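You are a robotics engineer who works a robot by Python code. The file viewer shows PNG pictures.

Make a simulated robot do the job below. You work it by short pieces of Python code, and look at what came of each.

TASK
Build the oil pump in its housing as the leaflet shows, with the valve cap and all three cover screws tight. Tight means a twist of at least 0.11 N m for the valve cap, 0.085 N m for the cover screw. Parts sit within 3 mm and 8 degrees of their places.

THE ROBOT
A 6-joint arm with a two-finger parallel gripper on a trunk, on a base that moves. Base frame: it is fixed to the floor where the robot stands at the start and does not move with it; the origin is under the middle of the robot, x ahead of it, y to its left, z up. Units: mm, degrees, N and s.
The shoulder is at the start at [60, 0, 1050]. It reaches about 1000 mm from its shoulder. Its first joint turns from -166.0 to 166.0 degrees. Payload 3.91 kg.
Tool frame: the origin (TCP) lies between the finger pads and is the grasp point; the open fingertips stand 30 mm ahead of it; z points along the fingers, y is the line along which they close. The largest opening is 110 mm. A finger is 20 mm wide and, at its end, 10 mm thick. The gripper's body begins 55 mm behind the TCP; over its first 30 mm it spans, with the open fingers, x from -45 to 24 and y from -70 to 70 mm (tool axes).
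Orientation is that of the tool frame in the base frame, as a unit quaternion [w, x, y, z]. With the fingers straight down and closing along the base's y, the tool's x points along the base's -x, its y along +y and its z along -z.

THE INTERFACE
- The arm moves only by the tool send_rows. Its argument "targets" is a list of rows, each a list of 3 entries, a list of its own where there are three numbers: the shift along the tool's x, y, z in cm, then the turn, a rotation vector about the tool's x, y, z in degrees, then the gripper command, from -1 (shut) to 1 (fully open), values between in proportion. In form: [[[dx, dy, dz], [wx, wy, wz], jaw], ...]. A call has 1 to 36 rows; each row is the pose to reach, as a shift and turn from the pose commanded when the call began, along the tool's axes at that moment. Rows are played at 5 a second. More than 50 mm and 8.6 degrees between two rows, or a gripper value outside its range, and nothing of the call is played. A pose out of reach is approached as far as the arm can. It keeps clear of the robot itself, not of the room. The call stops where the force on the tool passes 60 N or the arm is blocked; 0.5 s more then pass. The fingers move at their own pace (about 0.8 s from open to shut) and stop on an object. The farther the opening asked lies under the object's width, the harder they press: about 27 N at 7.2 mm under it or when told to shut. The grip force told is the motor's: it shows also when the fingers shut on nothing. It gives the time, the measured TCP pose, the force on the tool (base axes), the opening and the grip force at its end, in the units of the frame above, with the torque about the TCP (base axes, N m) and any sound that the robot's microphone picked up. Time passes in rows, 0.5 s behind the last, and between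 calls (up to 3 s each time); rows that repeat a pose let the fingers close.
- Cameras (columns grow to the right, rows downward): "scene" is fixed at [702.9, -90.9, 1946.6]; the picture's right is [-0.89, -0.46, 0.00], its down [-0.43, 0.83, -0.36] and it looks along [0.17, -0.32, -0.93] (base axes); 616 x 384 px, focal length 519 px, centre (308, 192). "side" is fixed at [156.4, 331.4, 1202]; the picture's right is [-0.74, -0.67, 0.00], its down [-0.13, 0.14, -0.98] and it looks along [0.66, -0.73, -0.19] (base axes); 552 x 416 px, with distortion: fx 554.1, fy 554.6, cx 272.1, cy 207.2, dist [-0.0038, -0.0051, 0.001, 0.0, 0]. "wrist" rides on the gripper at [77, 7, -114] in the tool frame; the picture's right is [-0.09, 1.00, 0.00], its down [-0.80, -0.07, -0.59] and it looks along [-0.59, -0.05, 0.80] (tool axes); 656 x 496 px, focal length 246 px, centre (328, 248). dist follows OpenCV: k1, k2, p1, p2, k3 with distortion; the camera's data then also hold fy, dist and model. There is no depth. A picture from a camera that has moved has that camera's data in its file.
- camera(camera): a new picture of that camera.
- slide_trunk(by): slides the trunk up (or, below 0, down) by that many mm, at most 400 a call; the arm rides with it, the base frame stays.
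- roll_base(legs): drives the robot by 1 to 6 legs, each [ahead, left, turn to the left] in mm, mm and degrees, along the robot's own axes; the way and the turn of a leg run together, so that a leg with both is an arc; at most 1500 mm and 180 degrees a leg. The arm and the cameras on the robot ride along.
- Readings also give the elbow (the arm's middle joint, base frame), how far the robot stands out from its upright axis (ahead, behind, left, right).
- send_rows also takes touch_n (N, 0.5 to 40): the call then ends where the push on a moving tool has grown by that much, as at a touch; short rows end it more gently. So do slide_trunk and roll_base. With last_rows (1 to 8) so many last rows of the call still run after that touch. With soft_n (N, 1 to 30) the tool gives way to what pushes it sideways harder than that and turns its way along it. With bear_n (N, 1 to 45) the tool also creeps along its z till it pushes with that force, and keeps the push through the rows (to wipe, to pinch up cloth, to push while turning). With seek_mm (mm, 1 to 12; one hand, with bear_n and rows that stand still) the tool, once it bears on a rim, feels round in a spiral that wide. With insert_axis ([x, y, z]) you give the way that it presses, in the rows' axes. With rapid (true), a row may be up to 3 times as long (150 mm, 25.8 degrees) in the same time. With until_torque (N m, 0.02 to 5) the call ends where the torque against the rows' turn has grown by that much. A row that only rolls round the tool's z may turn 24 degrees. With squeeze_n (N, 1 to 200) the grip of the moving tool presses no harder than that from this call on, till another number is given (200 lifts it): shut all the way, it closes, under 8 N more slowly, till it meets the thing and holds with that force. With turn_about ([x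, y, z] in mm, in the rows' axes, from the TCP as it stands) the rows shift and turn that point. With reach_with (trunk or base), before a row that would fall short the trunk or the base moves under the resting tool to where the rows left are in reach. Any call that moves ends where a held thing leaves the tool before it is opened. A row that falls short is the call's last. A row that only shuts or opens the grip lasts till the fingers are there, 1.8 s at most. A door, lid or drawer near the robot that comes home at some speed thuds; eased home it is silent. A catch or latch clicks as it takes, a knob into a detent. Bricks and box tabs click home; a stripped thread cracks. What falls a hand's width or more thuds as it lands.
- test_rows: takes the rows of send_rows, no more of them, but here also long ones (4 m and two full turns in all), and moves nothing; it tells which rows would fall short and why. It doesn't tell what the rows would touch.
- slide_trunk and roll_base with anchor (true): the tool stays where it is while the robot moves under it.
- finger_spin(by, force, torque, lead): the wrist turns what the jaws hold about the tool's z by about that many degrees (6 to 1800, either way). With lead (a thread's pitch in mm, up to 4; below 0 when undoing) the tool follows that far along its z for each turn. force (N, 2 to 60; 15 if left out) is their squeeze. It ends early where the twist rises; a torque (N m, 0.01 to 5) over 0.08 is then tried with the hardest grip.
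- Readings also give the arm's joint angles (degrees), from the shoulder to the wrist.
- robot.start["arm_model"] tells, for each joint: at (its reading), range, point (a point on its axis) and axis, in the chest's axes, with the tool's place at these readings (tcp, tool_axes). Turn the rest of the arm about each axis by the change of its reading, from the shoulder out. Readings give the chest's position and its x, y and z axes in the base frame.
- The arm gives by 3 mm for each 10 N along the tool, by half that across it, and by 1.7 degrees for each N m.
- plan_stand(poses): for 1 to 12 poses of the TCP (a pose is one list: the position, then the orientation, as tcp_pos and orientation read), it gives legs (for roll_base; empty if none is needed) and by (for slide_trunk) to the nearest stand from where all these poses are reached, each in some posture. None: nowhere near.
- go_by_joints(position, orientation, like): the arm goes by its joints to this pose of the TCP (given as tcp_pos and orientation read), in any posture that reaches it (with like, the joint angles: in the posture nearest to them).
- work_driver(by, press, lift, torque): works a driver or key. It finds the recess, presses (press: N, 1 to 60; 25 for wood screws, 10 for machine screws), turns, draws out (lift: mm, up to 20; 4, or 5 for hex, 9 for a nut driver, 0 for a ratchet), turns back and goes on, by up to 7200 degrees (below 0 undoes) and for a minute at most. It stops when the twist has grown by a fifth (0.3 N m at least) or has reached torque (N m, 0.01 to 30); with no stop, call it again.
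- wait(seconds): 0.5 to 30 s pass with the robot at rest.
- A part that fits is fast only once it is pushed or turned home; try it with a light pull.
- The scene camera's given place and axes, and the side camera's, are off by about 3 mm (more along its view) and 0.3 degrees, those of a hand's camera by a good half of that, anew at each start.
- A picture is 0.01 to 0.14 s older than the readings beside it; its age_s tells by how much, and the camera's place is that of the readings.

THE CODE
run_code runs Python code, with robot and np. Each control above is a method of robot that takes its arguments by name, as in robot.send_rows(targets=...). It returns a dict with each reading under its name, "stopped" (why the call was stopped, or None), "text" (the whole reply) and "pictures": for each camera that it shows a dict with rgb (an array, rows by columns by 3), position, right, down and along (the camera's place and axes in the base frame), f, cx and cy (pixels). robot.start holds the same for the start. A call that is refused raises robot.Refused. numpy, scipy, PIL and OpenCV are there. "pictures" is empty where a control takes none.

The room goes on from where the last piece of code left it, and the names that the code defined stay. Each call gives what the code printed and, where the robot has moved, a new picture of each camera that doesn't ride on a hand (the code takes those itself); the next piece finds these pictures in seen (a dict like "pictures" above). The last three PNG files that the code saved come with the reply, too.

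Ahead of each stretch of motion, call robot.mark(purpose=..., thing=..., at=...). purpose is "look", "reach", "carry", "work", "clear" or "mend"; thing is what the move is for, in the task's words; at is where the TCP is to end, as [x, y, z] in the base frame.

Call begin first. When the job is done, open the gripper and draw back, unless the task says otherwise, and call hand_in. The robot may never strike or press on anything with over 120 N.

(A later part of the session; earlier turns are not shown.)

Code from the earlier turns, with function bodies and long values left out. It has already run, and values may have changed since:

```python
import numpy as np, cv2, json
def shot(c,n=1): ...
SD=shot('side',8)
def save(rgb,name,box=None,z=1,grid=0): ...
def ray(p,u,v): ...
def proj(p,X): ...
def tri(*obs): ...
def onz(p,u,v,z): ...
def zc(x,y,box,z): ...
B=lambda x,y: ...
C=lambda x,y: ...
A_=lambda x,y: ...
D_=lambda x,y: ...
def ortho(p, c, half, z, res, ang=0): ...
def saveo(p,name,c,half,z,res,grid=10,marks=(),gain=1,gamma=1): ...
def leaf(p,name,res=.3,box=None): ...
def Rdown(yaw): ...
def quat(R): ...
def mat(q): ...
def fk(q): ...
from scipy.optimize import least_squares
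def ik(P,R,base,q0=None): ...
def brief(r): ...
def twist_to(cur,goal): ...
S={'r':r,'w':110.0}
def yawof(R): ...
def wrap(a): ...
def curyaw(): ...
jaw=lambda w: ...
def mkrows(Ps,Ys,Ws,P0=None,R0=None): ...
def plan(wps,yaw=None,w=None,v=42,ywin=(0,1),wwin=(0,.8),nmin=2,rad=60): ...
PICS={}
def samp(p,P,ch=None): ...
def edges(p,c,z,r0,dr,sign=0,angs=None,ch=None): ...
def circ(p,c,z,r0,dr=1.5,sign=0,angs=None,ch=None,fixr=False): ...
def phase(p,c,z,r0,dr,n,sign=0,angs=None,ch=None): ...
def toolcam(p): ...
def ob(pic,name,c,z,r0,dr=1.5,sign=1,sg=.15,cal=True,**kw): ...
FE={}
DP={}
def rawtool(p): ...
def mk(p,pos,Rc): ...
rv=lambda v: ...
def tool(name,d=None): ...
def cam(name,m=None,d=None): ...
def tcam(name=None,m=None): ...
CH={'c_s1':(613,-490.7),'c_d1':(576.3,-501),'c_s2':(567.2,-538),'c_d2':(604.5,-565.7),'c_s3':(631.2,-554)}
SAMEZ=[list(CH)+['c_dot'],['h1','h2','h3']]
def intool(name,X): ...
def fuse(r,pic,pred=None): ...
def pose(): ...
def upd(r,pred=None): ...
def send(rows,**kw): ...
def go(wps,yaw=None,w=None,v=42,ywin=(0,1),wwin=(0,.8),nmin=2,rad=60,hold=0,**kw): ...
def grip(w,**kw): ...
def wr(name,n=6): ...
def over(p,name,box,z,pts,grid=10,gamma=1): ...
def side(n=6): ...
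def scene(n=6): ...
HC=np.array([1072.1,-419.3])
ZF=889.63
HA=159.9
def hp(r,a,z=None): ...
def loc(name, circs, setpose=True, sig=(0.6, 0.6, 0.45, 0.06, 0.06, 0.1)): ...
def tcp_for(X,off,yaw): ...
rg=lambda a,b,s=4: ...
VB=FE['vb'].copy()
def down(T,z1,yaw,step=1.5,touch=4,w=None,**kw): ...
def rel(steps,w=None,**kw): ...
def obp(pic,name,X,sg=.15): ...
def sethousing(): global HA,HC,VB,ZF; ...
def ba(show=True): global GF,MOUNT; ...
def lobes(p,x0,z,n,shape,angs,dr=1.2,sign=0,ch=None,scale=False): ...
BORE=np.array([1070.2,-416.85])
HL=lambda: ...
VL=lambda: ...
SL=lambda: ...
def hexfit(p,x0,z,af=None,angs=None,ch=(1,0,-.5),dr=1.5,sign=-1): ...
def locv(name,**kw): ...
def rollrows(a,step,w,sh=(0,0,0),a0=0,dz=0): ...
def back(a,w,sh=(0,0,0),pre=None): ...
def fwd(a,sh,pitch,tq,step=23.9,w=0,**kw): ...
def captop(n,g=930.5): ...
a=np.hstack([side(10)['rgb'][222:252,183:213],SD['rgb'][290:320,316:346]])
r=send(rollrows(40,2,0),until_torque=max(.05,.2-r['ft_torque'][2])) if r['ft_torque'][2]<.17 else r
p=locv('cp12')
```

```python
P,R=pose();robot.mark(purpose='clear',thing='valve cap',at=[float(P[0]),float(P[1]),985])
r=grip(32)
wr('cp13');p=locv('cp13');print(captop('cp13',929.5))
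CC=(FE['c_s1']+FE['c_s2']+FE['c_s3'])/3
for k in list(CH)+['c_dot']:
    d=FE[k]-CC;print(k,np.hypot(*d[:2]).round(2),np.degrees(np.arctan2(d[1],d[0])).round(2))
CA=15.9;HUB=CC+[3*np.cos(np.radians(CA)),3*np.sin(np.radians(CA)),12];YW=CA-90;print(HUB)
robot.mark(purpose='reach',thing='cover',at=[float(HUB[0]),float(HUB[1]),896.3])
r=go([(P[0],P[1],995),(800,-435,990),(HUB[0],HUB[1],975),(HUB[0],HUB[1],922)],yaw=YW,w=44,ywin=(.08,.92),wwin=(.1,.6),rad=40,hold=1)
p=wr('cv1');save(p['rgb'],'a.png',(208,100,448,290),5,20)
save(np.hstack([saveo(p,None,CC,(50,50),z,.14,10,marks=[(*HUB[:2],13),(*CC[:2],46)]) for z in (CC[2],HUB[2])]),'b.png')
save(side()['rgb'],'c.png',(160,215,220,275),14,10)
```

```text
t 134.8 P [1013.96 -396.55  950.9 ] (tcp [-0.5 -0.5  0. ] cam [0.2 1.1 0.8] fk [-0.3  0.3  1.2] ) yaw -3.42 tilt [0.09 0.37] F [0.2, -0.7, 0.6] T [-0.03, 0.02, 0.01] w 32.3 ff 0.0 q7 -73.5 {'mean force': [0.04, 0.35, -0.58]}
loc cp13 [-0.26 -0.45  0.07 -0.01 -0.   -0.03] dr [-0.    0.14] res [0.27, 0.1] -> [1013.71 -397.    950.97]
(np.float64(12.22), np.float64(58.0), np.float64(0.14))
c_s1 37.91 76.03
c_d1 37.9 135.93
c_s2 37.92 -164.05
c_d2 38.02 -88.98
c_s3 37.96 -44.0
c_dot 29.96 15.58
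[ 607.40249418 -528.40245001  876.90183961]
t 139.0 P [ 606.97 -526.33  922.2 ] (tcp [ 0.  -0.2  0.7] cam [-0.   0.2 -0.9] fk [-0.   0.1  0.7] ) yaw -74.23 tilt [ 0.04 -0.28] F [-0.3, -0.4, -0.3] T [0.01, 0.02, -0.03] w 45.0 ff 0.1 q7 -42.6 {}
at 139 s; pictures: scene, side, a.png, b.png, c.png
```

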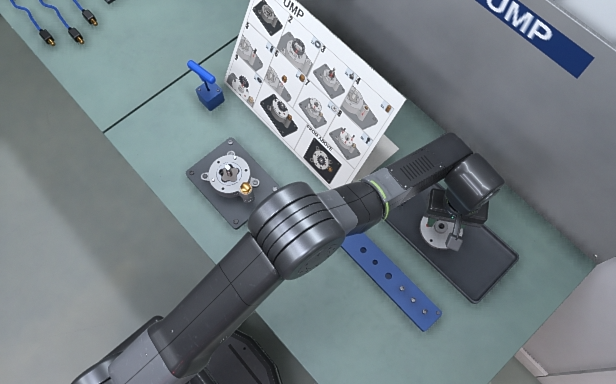

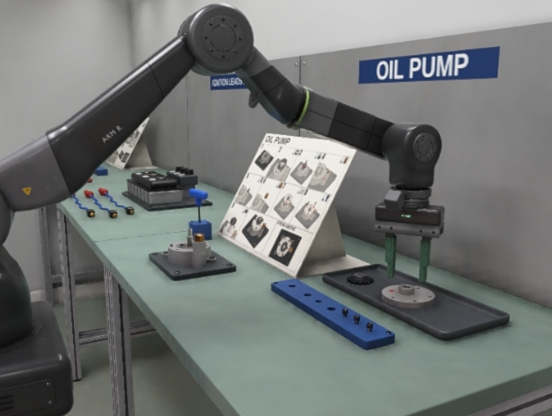

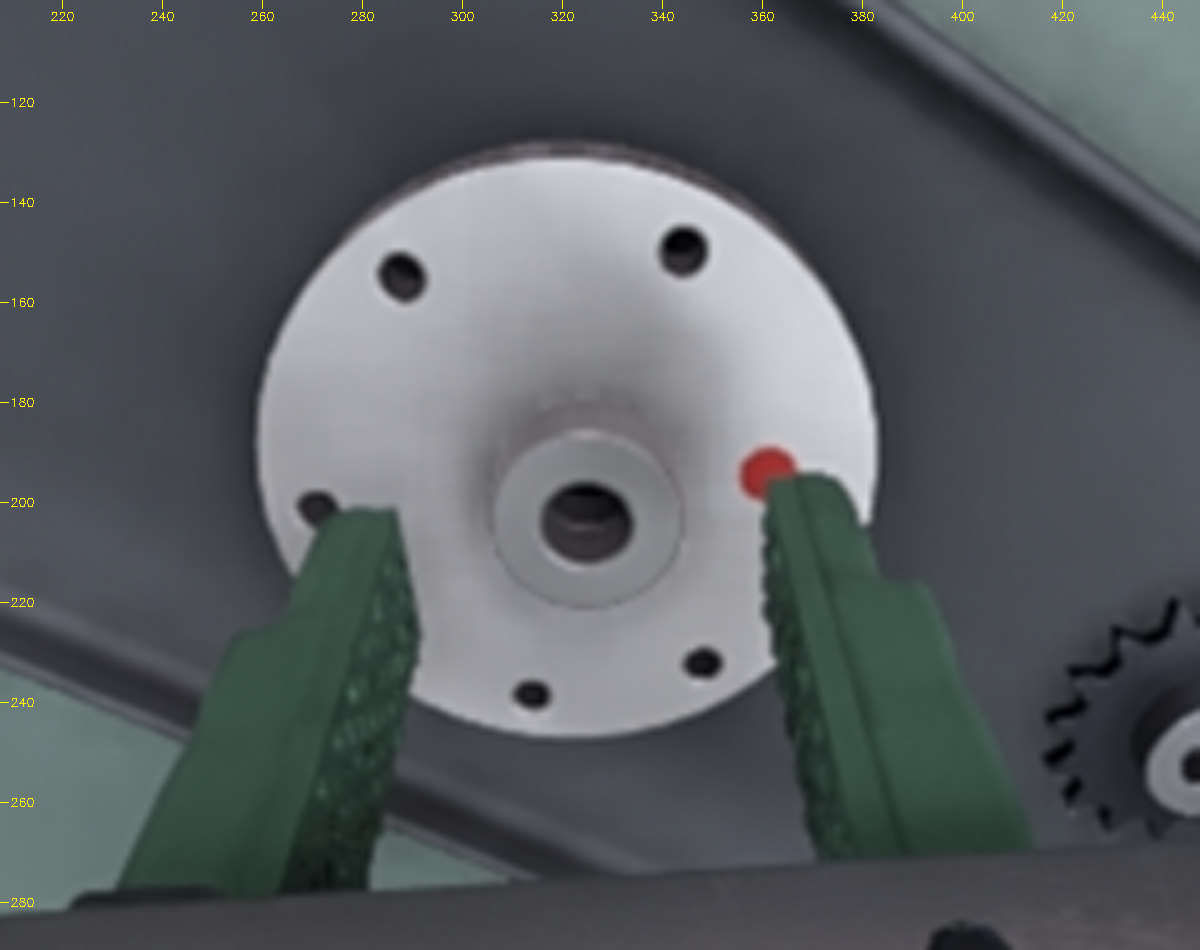

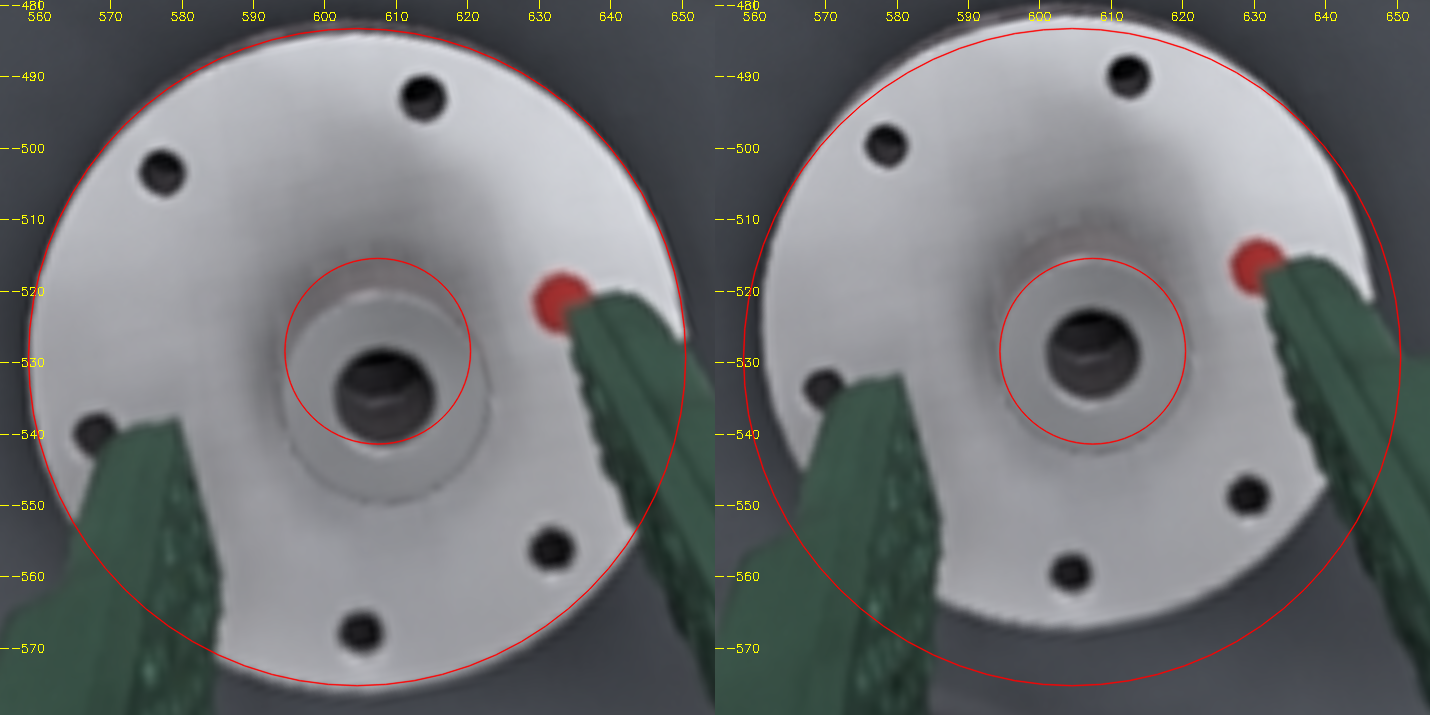

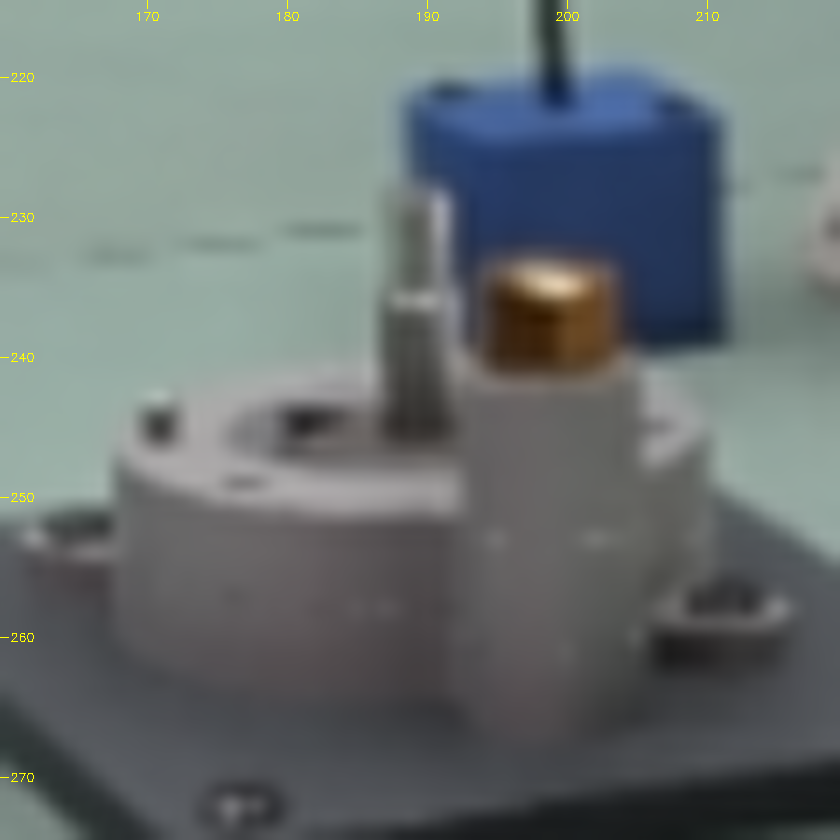

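```python
CL=lambda:[(CC,45.9,-1,rg(25,180)+rg(-115,-35),0)]+[(FE[k],3.1,1,rg(0,360,12),1) for k in('c_s1','c_d1','c_d2','c_s3')]
p=loc('cv1',CL());c=circ(p,HUB,HUB[2],6.4,1.2,1);print(c,HUB)
YW=-74
r=go([(HUB[0],HUB[1],910),(HUB[0],HUB[1],896.3)],yaw=YW,w=35,v=10,wwin=(0,.6),hold=1)
wr('cv2');p=loc('cv2',CL()[:3]);e=intool('cv2',HUB);print(e)
sh=[e[0]/10*.8,e[1]/10*.8,0] if np.hypot(*e[:2])>.6 else [0,0,0]
r=send(([[sh,[0,0,0],jaw(35)]] if any(sh) else [])+[[sh,[0,0,0],-1]])
wr('cv3')
robot.mark(purpose='carry',thing='cover',at=[float(BORE[0]),float(BORE[1]),935.4])
P,R=pose();r=go(P+[0,0,25],v=8,hold=2)
p=wr('cv4');save(np.hstack([PICS[n]['rgb'][125:280,240:405] for n in('cv3','cv4')]),'a.png',None,4.5)
save(side()['rgb'],'c.png',(370,250,450,315),12,10)
```

```text
loc cv1 [-0.04  0.64 -0.06 -0.01 -0.01  0.07] dr [ 0.05  0.1   0.04 -0.18 -0.1 ] res [0.05, 0.05, 0.06, 0.08, 0.05] -> [ 606.93 -525.69  922.15]
[ 607.32 -528.24    6.39    0.1 ] [ 607.40249418 -528.40245001  876.90183961]
t 140.2 P [ 607.65 -528.26  896.46] (tcp [0.2 0.4 0.1] cam [ 0.3 -0.2  0.1] fk [ 0.9 -1.4  0.2] ) yaw -74.13 tilt [0.01 0.14] F [-0.5, -0.4, -0.3] T [0.02, 0.05, 0.03] w 34.6 ff 0.0 q7 -42.2 {}
loc cv2 [ 0.22 -0.63 -0.11  0.01  0.   -0.05] dr [-0.01  0.13  0.08] res [0.04, 0.03, 0.03] -> [ 607.87 -528.89  896.35]
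[ 0.54719622 -0.33199416 19.44832131]
t 141.0 P [ 606.89 -528.47  896.77] (tcp [-0.8 -0.   0.7] cam [-0.5  0.2  0.1] fk [ 0.  -1.1 -0. ] ) yaw -74.20 tilt [-0.05  0.2 ] F [-0.7, 0.1, -0.6] T [-0.04, 0.09, 0.0] w 27.5 ff 27.2 q7 -42.3 {}
t 142.8 P [ 606.77 -530.27  920.47] (tcp [ 0.4  0.2 -0.4] cam [-0.6 -0.2  0.5] fk [0.3 0.5 0.9] ) yaw -74.25 tilt [0.05 0.31] F [-1.7, 0.4, -1.6] T [-0.01, 0.0, -0.01] w 27.1 ff 27.1 q7 -42.3 {'mean force': [0.21, -0.56, -2.02]}
at 143 s; pictures: scene, side, a.png, c.png
```

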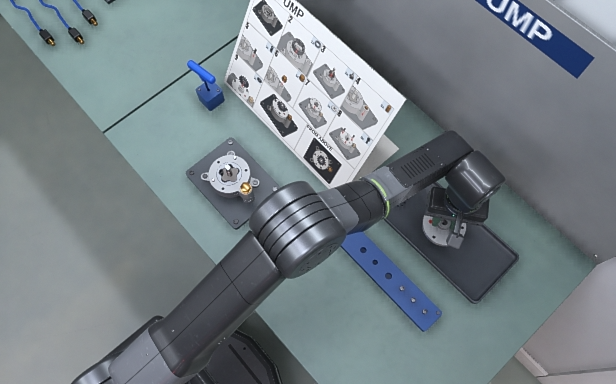

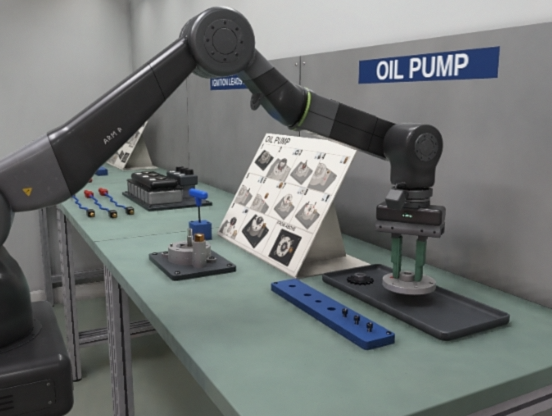

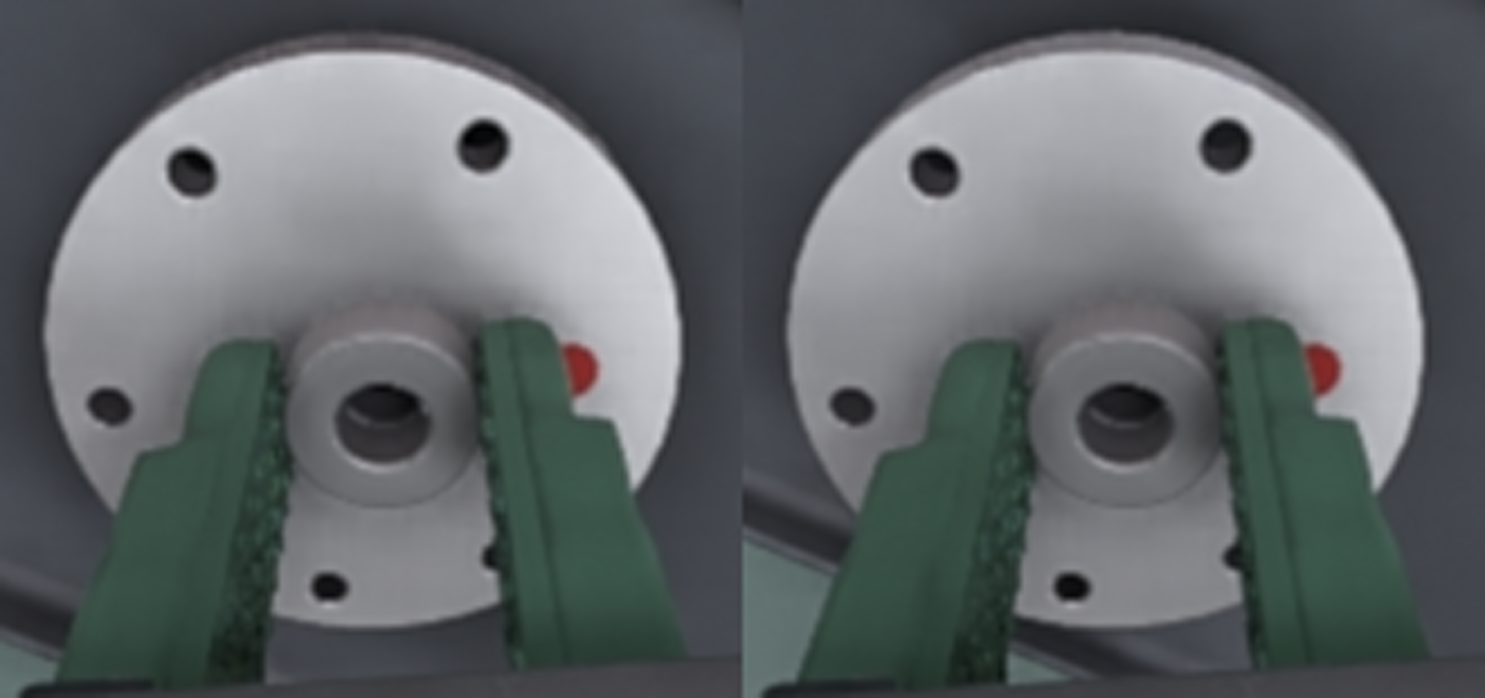

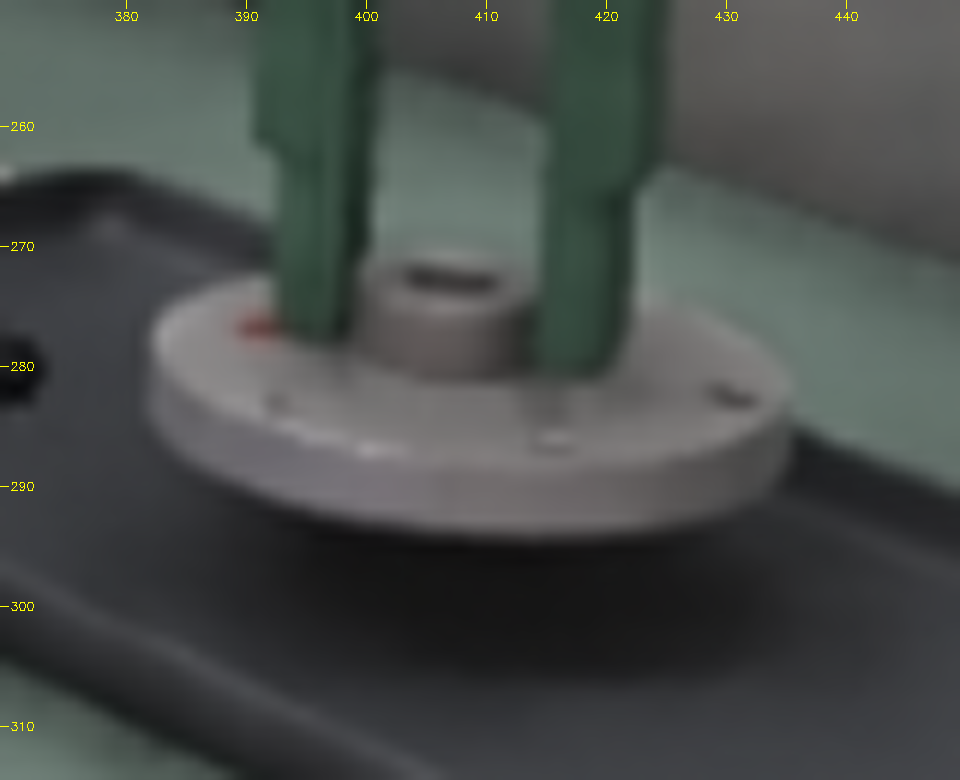

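```python
def fitbody(name,circs,x0,sig=(5,5,5,1,1,5)):
    # body frame in the tool frame: x=(pos, rotvec deg); circs: (centre3,r,sign,angs,free)
    t=tcam(name);x=np.array(x0,float);n=len(circs)
    def bc(x):
        Rb=rv(x[3:6]);return mk(t,Rb.T@(t['position']-x[:3]),Rb.T@np.c_[t['right'],t['down'],t['along']])
    for dr in [1.8,1.2,.9]:
        q=bc(x);U=[]
        for c,r0,sg,angs,fr in circs:
            A,R,g=edges(q,c,c[2],r0,dr,sg,angs);ok=g>.35*np.median(g)
            U.append(proj(q,np.c_[c[0]+R*np.cos(A),c[1]+R*np.sin(A),np.full(len(A),c[2])][ok]))
        def parts(y):
            q=bc(y);o=[]
            for i,((c,r0,sg,angs,fr),uv) in enumerate(zip(circs,U)):
                D=q['along']+np.outer((uv[:,0]-q['cx'])/q['f'],q['right'])+np.outer((uv[:,1]-q['cy'])/q['f'],q['down'])
                X=q['position']+D*((c[2]-q['position'][2])/D[:,2])[:,None];o.append(np.linalg.norm(X[:,:2]-np.array(c[:2]),axis=1)-r0-y[6+i])
            return o
        f=lambda y:np.concatenate([o/.25 for o in parts(y)]+[(y[:6]-x0)/np.array(sig),y[6:]/np.array([.3 if c[4] else .04 for c in circs])])
        s=least_squares(f,np.r_[x,np.zeros(n)],loss='soft_l1');x=s.x[:6]
    print('body',name,x.round(2),'dr',s.x[6:].round(2),'res',[round(float(np.median(abs(o))),2) for o in parts(s.x)]);return x
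# body: origin on the hub axis at the cover's top, +y to the dot; cover angle a -> tool angle 90-a
cb=lambda r,a,z=0:np.array([r*np.cos(np.radians(90-a)),r*np.sin(np.radians(90-a))-3,z])
CB=[(cb(0,0),45.95,-1,rg(-110,-50)+rg(50,100)+rg(162,190),0),((0,0,-12),6.4,1,rg(0,360,12),1)]+[(cb(37.93,a),3.1,1,rg(0,360,12),1) for a in(60,120,180,-105)]
for n in('cv3','cv4'): xb=fitbody(n,CB,np.array([0,0,31.5,0,0,0.]))
P,R=pose();YW=HA-90+xb[5];OFF=xb[:3]+[0,0,12];T=tcp_for(hp(3,0,944),OFF,YW);print(YW,T)
r=go([(P[0],P[1],1000),(800,-430,1015),(T[0],T[1],1015),T],yaw=YW,ywin=(.05,.92),rad=50,v=36,hold=2)
p=wr('cv5');xb=fitbody('cv5',CB,np.array([0,0,31.5,0,0,0.]));save(p['rgb'],'a.png',(188,40,468,290),4.5,20)
save(np.hstack([saveo(cam(n),None,(1060,-440),(65,55),872,.17,10) for n in('cv5','cp4')]),'b.png')
save(side()['rgb'],'c.png',(160,200,220,275),12,10)
```

```text
body cv3 [ 0.17  0.15 31.91 -0.09 -0.33 -0.24] dr [ 0.   -0.01  0.16  0.06  0.07 -0.14] res [0.05, 0.13, 0.04, 0.05, 0.03, 0.06]
body cv4 [ 0.15  0.17 31.99 -0.02 -0.36 -0.23] dr [-0.    0.04  0.18  0.08  0.08 -0.17] res [0.05, 0.14, 0.04, 0.04, 0.03, 0.07]
69.63930144373117 [1070.41515878 -416.82380397  987.98927611]
t 148.6 P [1069.76 -413.35  987.52] (tcp [-1.4 -0.4  0.1] cam [ 1.8  0.6 -0.1] fk [-0.1 -0.1  0.8] ) yaw 69.59 tilt [-0.15 -0.35] F [-0.3, 0.4, -1.3] T [0.01, -0.02, -0.01] w 27.1 ff 26.7 q7 -140.0 {'mean force': [0.17, 0.08, -2.02]}
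body cv5 [ 0.09  0.16 31.94 -0.04 -0.31 -0.19] dr [-0.04  0.19  0.27  0.18  0.03 -0.12] res [0.06, 0.06, 0.06, 0.08, 0.05, 0.03]
at 149 s; pictures: scene, side, a.png, b.png, c.png
```

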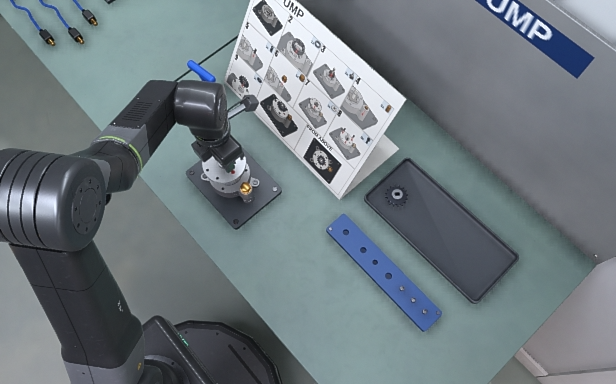

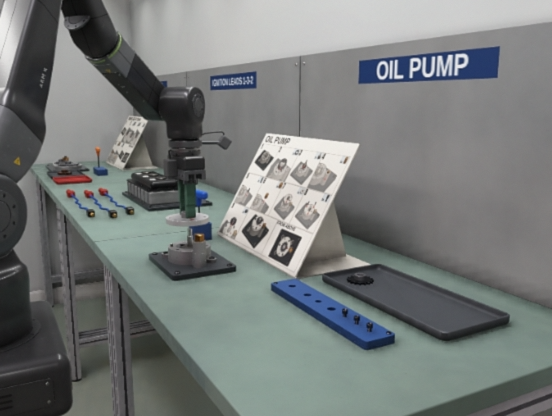

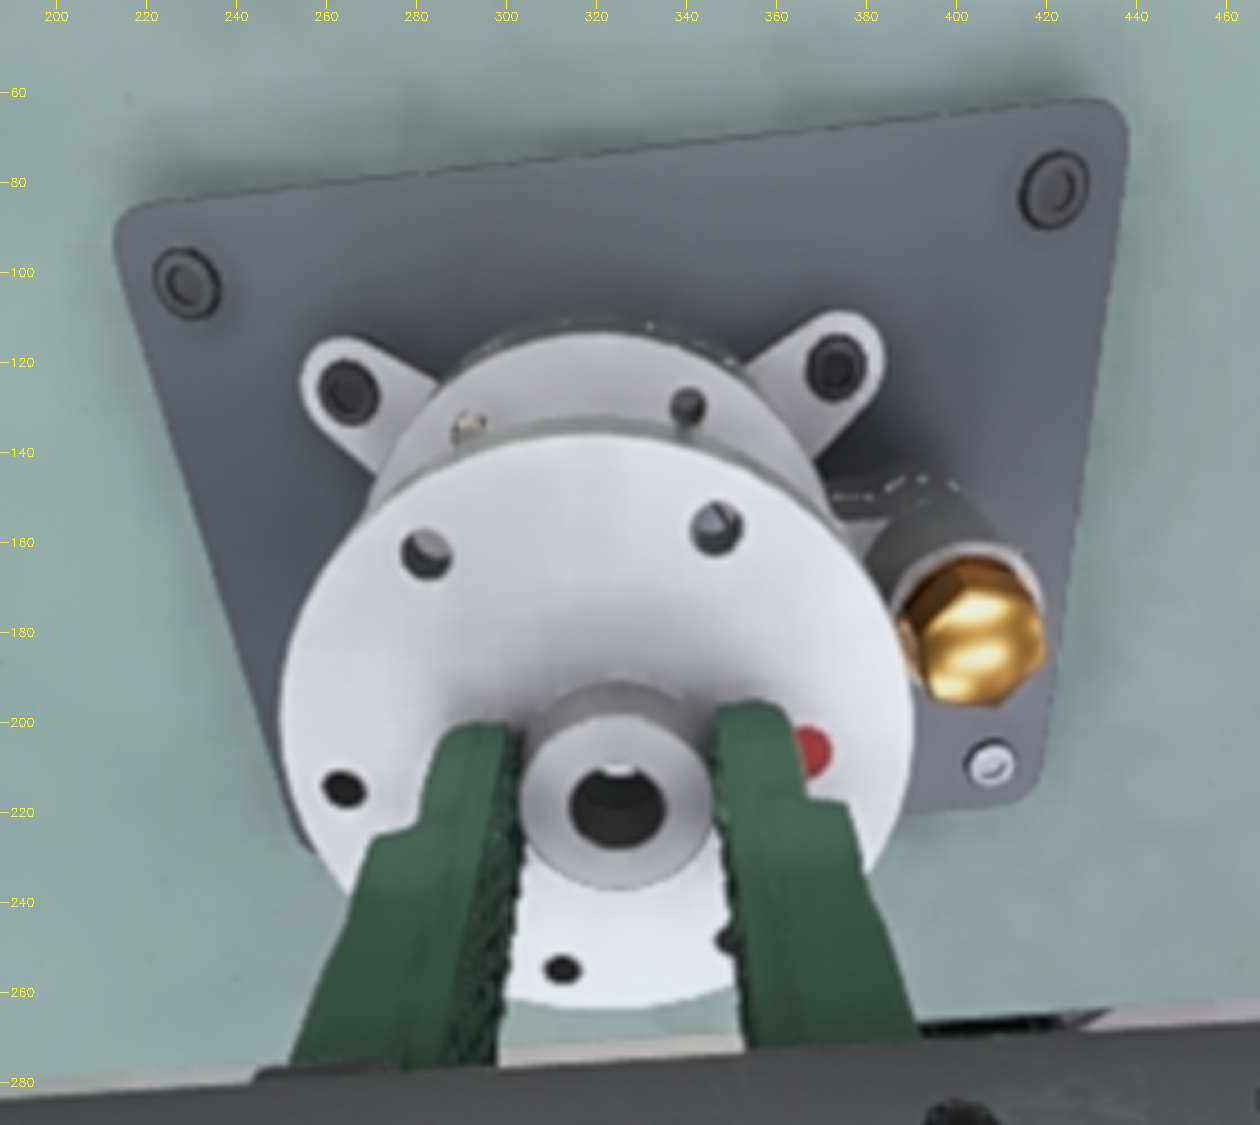

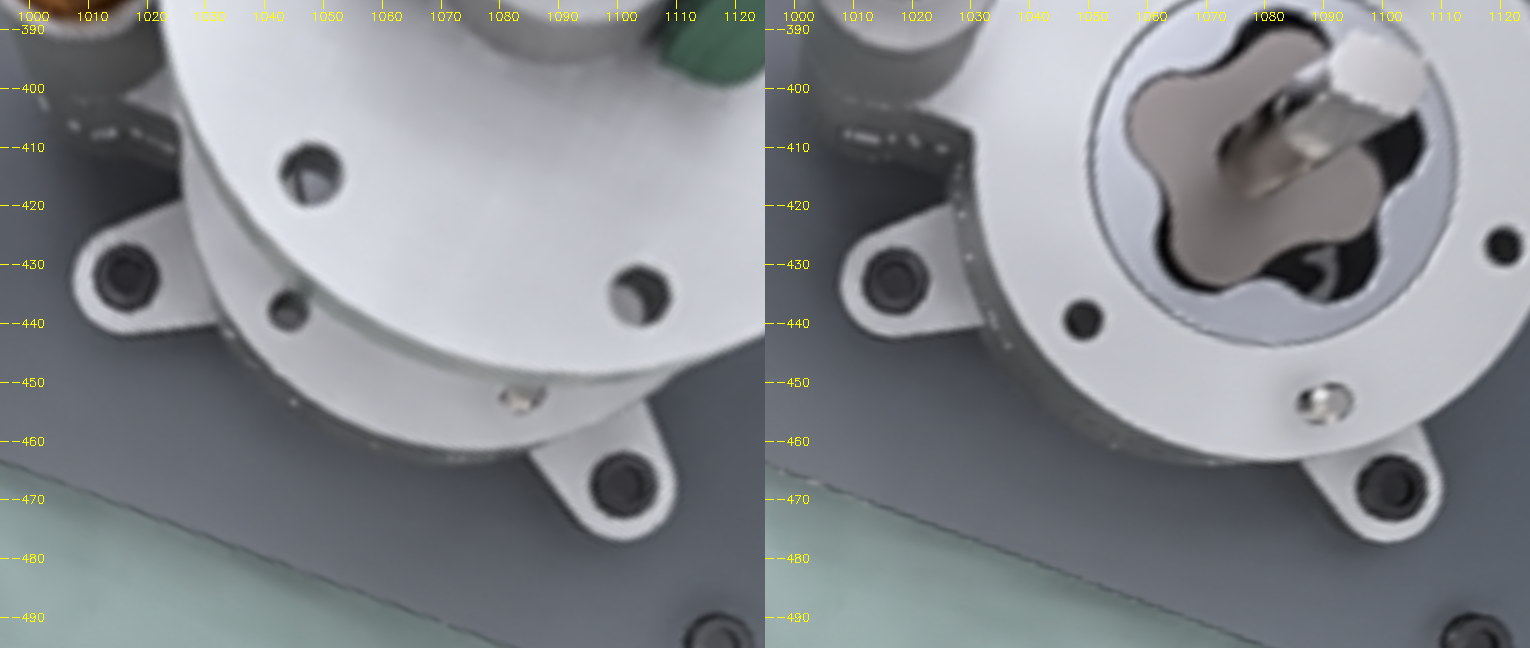

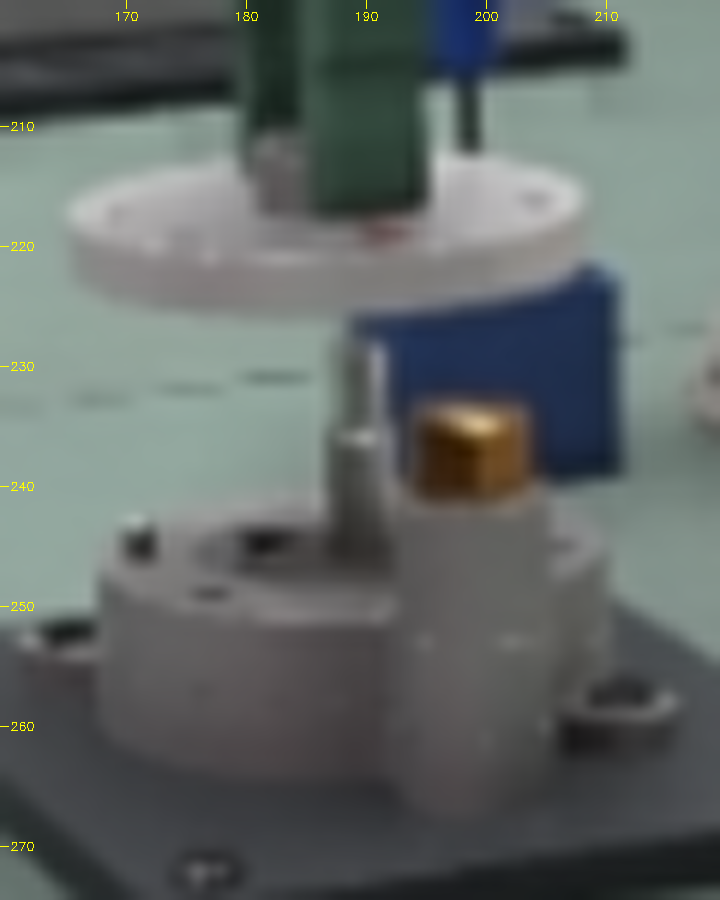

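```python
LUG={'la':((1016.5,-433),195),'lb':((1101,-468),299),'lc':(hp(58,-135)[:2],25)}
for n,ks in [('cp4','la lb'),('cv5','la lb'),('pl4','la lc'),('ir4','lb lc'),('ir6','lb lc'),('or7','lc'),('or12','lc'),('pl7','la')]:
    for k in ks.split():
        c,a=LUG[k];ob(n,k,c,870,9,2.2,-1,angs=rg(a-75,a+76,5),fixr=True,sg=.15)
ob('cv5','h3',FE['h3'],ZF,3,1.8,sg=.15,angs=rg(130,400,10),fixr=True)
ob('cv5','pk',HC,ZF,45.85,1.8,-1,sg=.2,angs=rg(210,285,3),fixr=True)
SAMEZ.append(['la','lb','lc']);ba(False);sethousing();print(DP['cv5'].round(2))
for k in LUG:
    d=FE[k][:2]-HC;print(k,FE[k].round(2),np.hypot(*d).round(2),(np.degrees(np.arctan2(d[1],d[0]))-HA).round(2))
for k in ['h1','h2','h3']:
    d=FE[k][:2]-HC;print(k,np.hypot(*d).round(2),(np.degrees(np.arctan2(d[1],d[0]))-HA).round(2))
print('shaft top',circ(cam('pl4'),BORE,930.2,5.9,1.5,-1,angs=rg(-55,15)+rg(125,195)),hp(3,0))
```

```text
cp4 la [1017.01 -432.86    9.      0.05]
cp4 lb [1101.98 -468.18    9.      0.06]
cv5 la [1016.31 -432.25    9.      0.05]
cv5 lb [1101.37 -467.72    9.      0.05]
pl4 la [1016.86 -432.9     9.      0.04]
pl4 lc [1125.48 -393.54    9.      0.04]
ir4 lb [1101.74 -468.22    9.      0.05]
ir4 lc [1125.44 -393.55    9.      0.05]
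ir6 lb [1101.71 -468.17    9.      0.05]
ir6 lc [1125.33 -393.69    9.      0.07]
or7 lc [1125.51 -393.68    9.      0.06]
or12 lc [1125.62 -393.61    9.      0.05]
pl7 la [1016.94 -432.91    9.      0.05]
cv5 h3 [1043.25 -441.9     3.      0.09]
cv5 pk [1072.45 -417.37   45.85    0.04]
cost 50.7 mount [-0.49  2.38  0.84  0.15 -0.12 -0.08] [0.25 0.23 0.44 0.05 0.07 0.06] [ 9.5  29.95  0.94  0.13  0.01]
housing [1072.93 -417.84] 892.05 [1013.98 -396.23  916.85] 159.87
[ 0.4  -0.23 -0.22 -0.03 -0.02  0.01]
la [1016.91 -432.76  870.24] 57.97 -324.96
lb [1101.74 -468.06  870.24] 57.9 -220.04
lc [1125.38 -393.5   870.23] 57.82 -134.98
h1 37.87 -60.07
h2 37.86 -180.0
h3 37.88 -299.95
shaft top [1070.29 -417.49    5.95    0.05] [1070.11615114 -416.80759327  892.04592302]
at 149 s; pictures: none, as the robot has not moved
```

```python
LL=lambda:[(FE[k],9,-1,rg(LUG[k][1]-75,LUG[k][1]+76,5),0) for k in('la','lb')]
S['pose']=tool('cv5');OFF=np.array([.05,.16,43.95]);YW=HA-90-.2
A1=np.array([1070.2,-417.15])
r=go(tcp_for([*A1,933.5],OFF,YW),yaw=YW,v=5,hold=1)
wr('cv6');p=loc('cv6',LL()+[(hp(0,0),45.85,-1,rg(215,280,3),0),(VB,13.4,-1,rg(200,300,5),1)]);P,R=pose();print('err',P+R@OFF-[*A1,930],yawof(R))
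r=down(tcp_for([*A1,932],OFF,YW),901+OFF[2],YW,step=2.5,touch=4)
wr('cv7');p=loc('cv7',LL()+[(VB,13.4,-1,rg(200,300,5),1)]);P,R=pose();print('err',P+R@OFF-hp(3,0),yawof(R))
xb=fitbody('cv7',CB[:1]+CB[2:],np.array([0,0,31.5,0,0,0.]));save(p['rgb'],'a.png',(188,40,468,290),4.5,20)
save(side()['rgb'],'c.png',(160,200,220,275),12,10)
```

```text
t 149.7 P [1070.11 -416.81  977.1 ] (tcp [-0.8  0.3  0. ] cam [ 0.4  0.4 -0.8] fk [-0.2  0.7 -0.1] ) yaw 69.65 tilt [ 0.13 -0.  ] F [0.0, 0.1, -2.0] T [0.02, -0.01, 0.05] w 27.1 ff 26.5 q7 -140.7 {}
loc cv6 [ 0.37 -0.26  0.04  0.   -0.04  0.02] dr [ 0.07  0.02 -0.02 -0.03] res [0.08, 0.07, 0.05, 0.07] -> [1070.48 -417.07  977.14]
err [0.24205053 0.09098638 3.18818689] 69.67064983798814
t 153.0 P [1070.3  -417.72  945.38] (tcp [0.2 0.1 0.2] cam [-0.3 -0.2 -0.3] fk [-1.1  0.7  0.7] ) yaw 69.58 tilt [ 0.21 -0.01] F [0.6, 0.4, -2.6] T [0.0, -0.01, 0.0] w 27.1 ff 26.8 q7 -140.7 {}
loc cv7 [-0.31  0.34  0.46 -0.01 -0.02  0.04] dr [0.04 0.01 0.04] res [0.05, 0.05, 0.16] -> [1069.99 -417.38  945.84]
err [-0.12028223 -0.58364757  9.84247078] 69.61356542824015
body cv7 [ 0.02  0.09 32.07  0.12 -0.31 -0.2 ] dr [-0.01  0.18  0.09 -0.01 -0.14] res [0.06, 0.03, 0.01, 0.04, 0.05]
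at 153 s; pictures: scene, side, a.png, c.png
```

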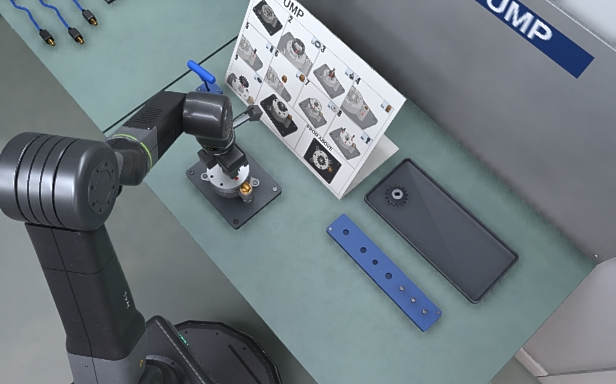

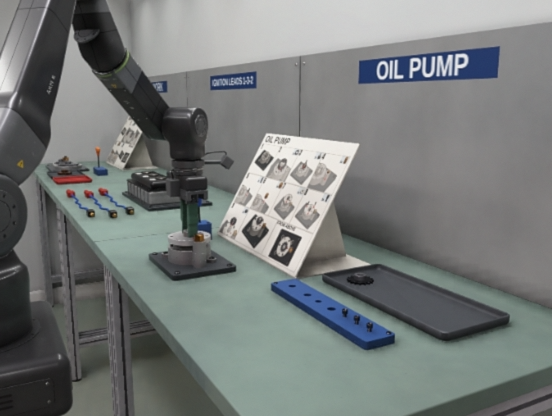

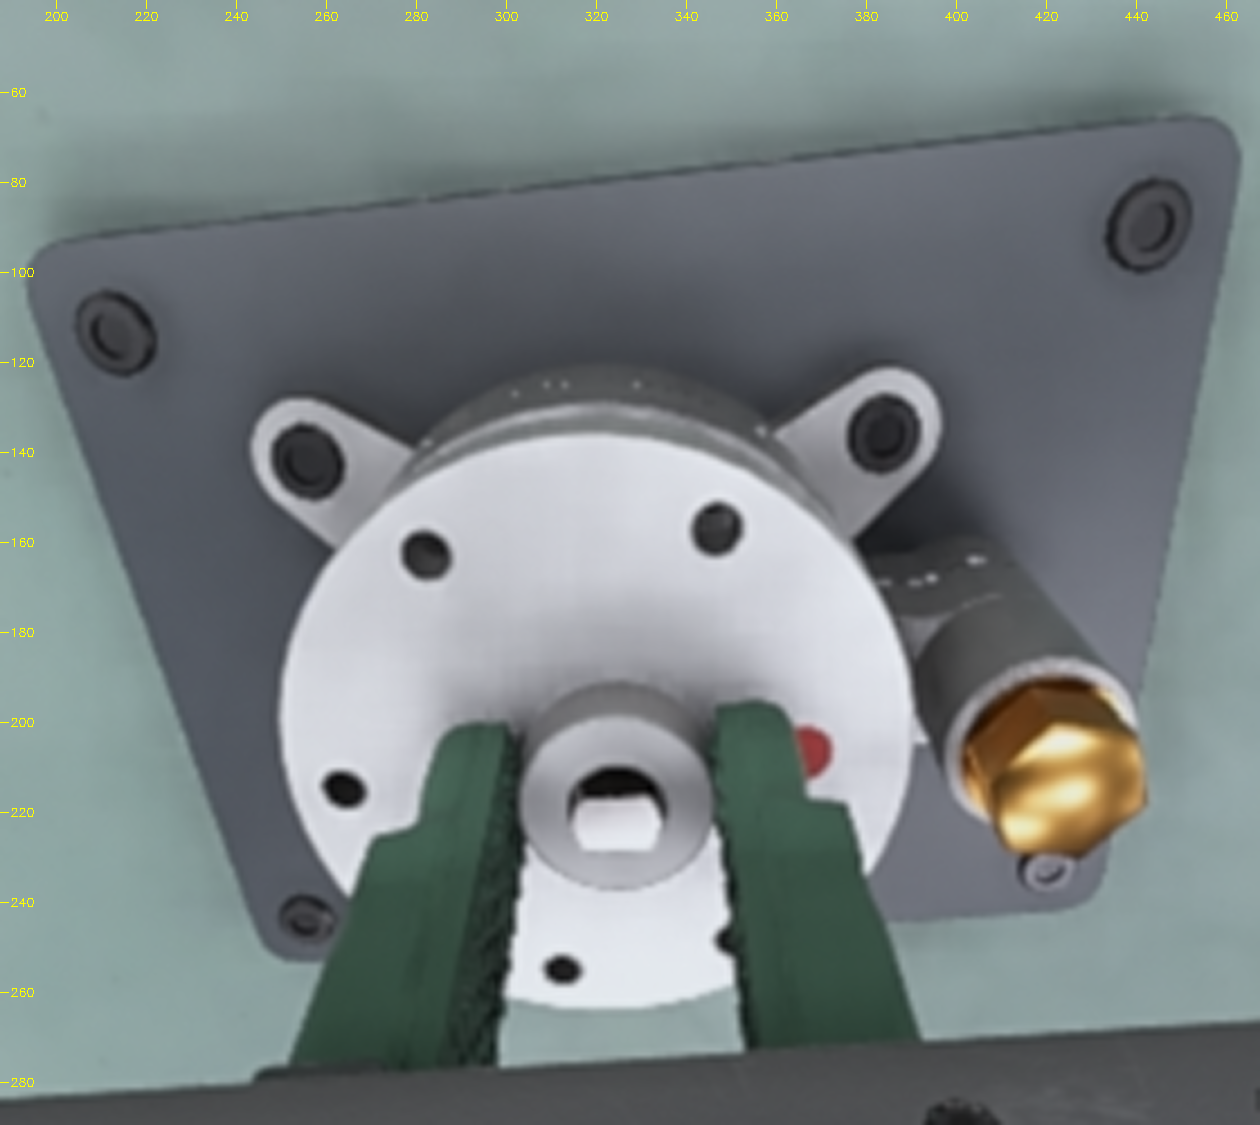

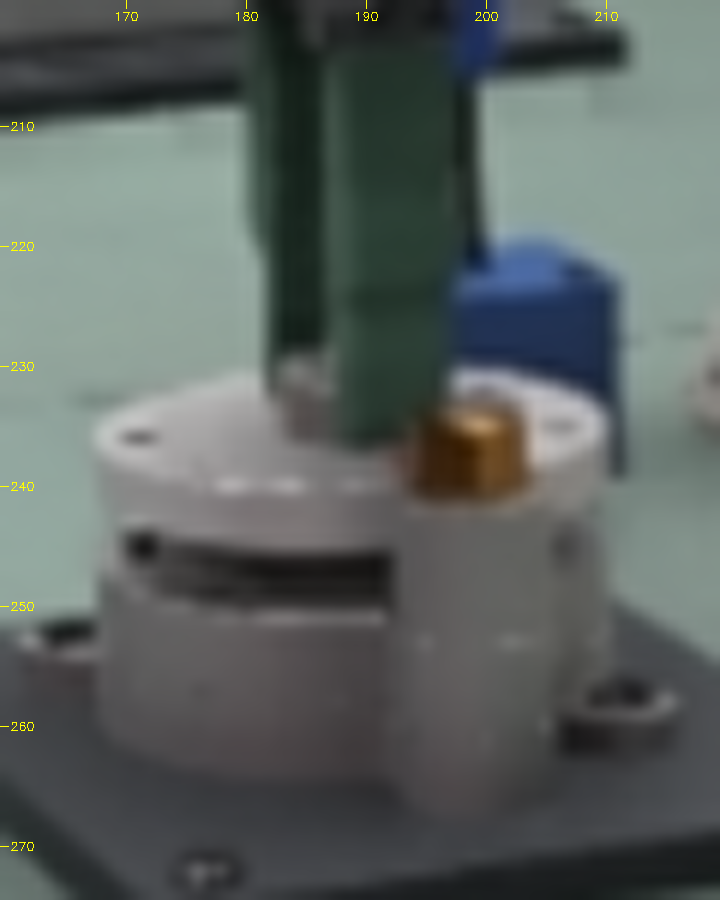

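```python
OFF=np.array([-.03,.08,44.05])
r=down(tcp_for(hp(3,0,ZF+8.8),OFF,YW),ZF+OFF[2]-3,YW,step=1.2,touch=6)
wr('cv8');p=loc('cv8',LL()+[(VB,13.4,-1,rg(200,300,5),1)]);P,R=pose();print('err',P+R@OFF-hp(3,0),yawof(R))
xb=fitbody('cv8',CB[:1]+CB[2:],np.array([0,0,31.5,0,0,0.]));save(p['rgb'],'a.png',(188,40,468,290),4.5,20)
save(side()['rgb'],'c.png',(160,200,220,275),12,10)
```

```text
t 156.0 P [1070.06 -416.4   934.92] (tcp [0.  0.2 0.1] cam [-0.1 -0.3 -0.1] fk [ 0.1  0.2 -0.1] ) yaw 69.93 tilt [-0.19  0.08] F [-0.8, 0.3, -0.2] T [-0.02, -0.01, 0.01] w 27.1 ff 27.2 q7 -140.5 {'stopped': "stopped in row 11: the force on the tool changed by as much as was asked; the commanded pose now lies on the row's line, as far along as the tool got", 'stopped in row 11': "the force on the tool changed by as much as was asked; the commanded pose now lies on the row's line, as far along as the tool got"}
loc cv8 [ 0.17 -0.36 -0.05 -0.01 -0.02  0.06] dr [0.04 0.02 0.07] res [0.06, 0.03, 0.12] -> [1070.23 -416.76  934.87]
err [-0.08240479  0.15472451 -1.22609796] 69.98871302653677
body cv8 [ 0.04  0.04 32.19  0.36 -0.12 -0.2 ] dr [-0.01  0.14  0.12 -0.01  0.01] res [0.06, 0.05, 0.03, 0.04, 0.06]
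at 156 s; pictures: scene, side, a.png, c.png
```

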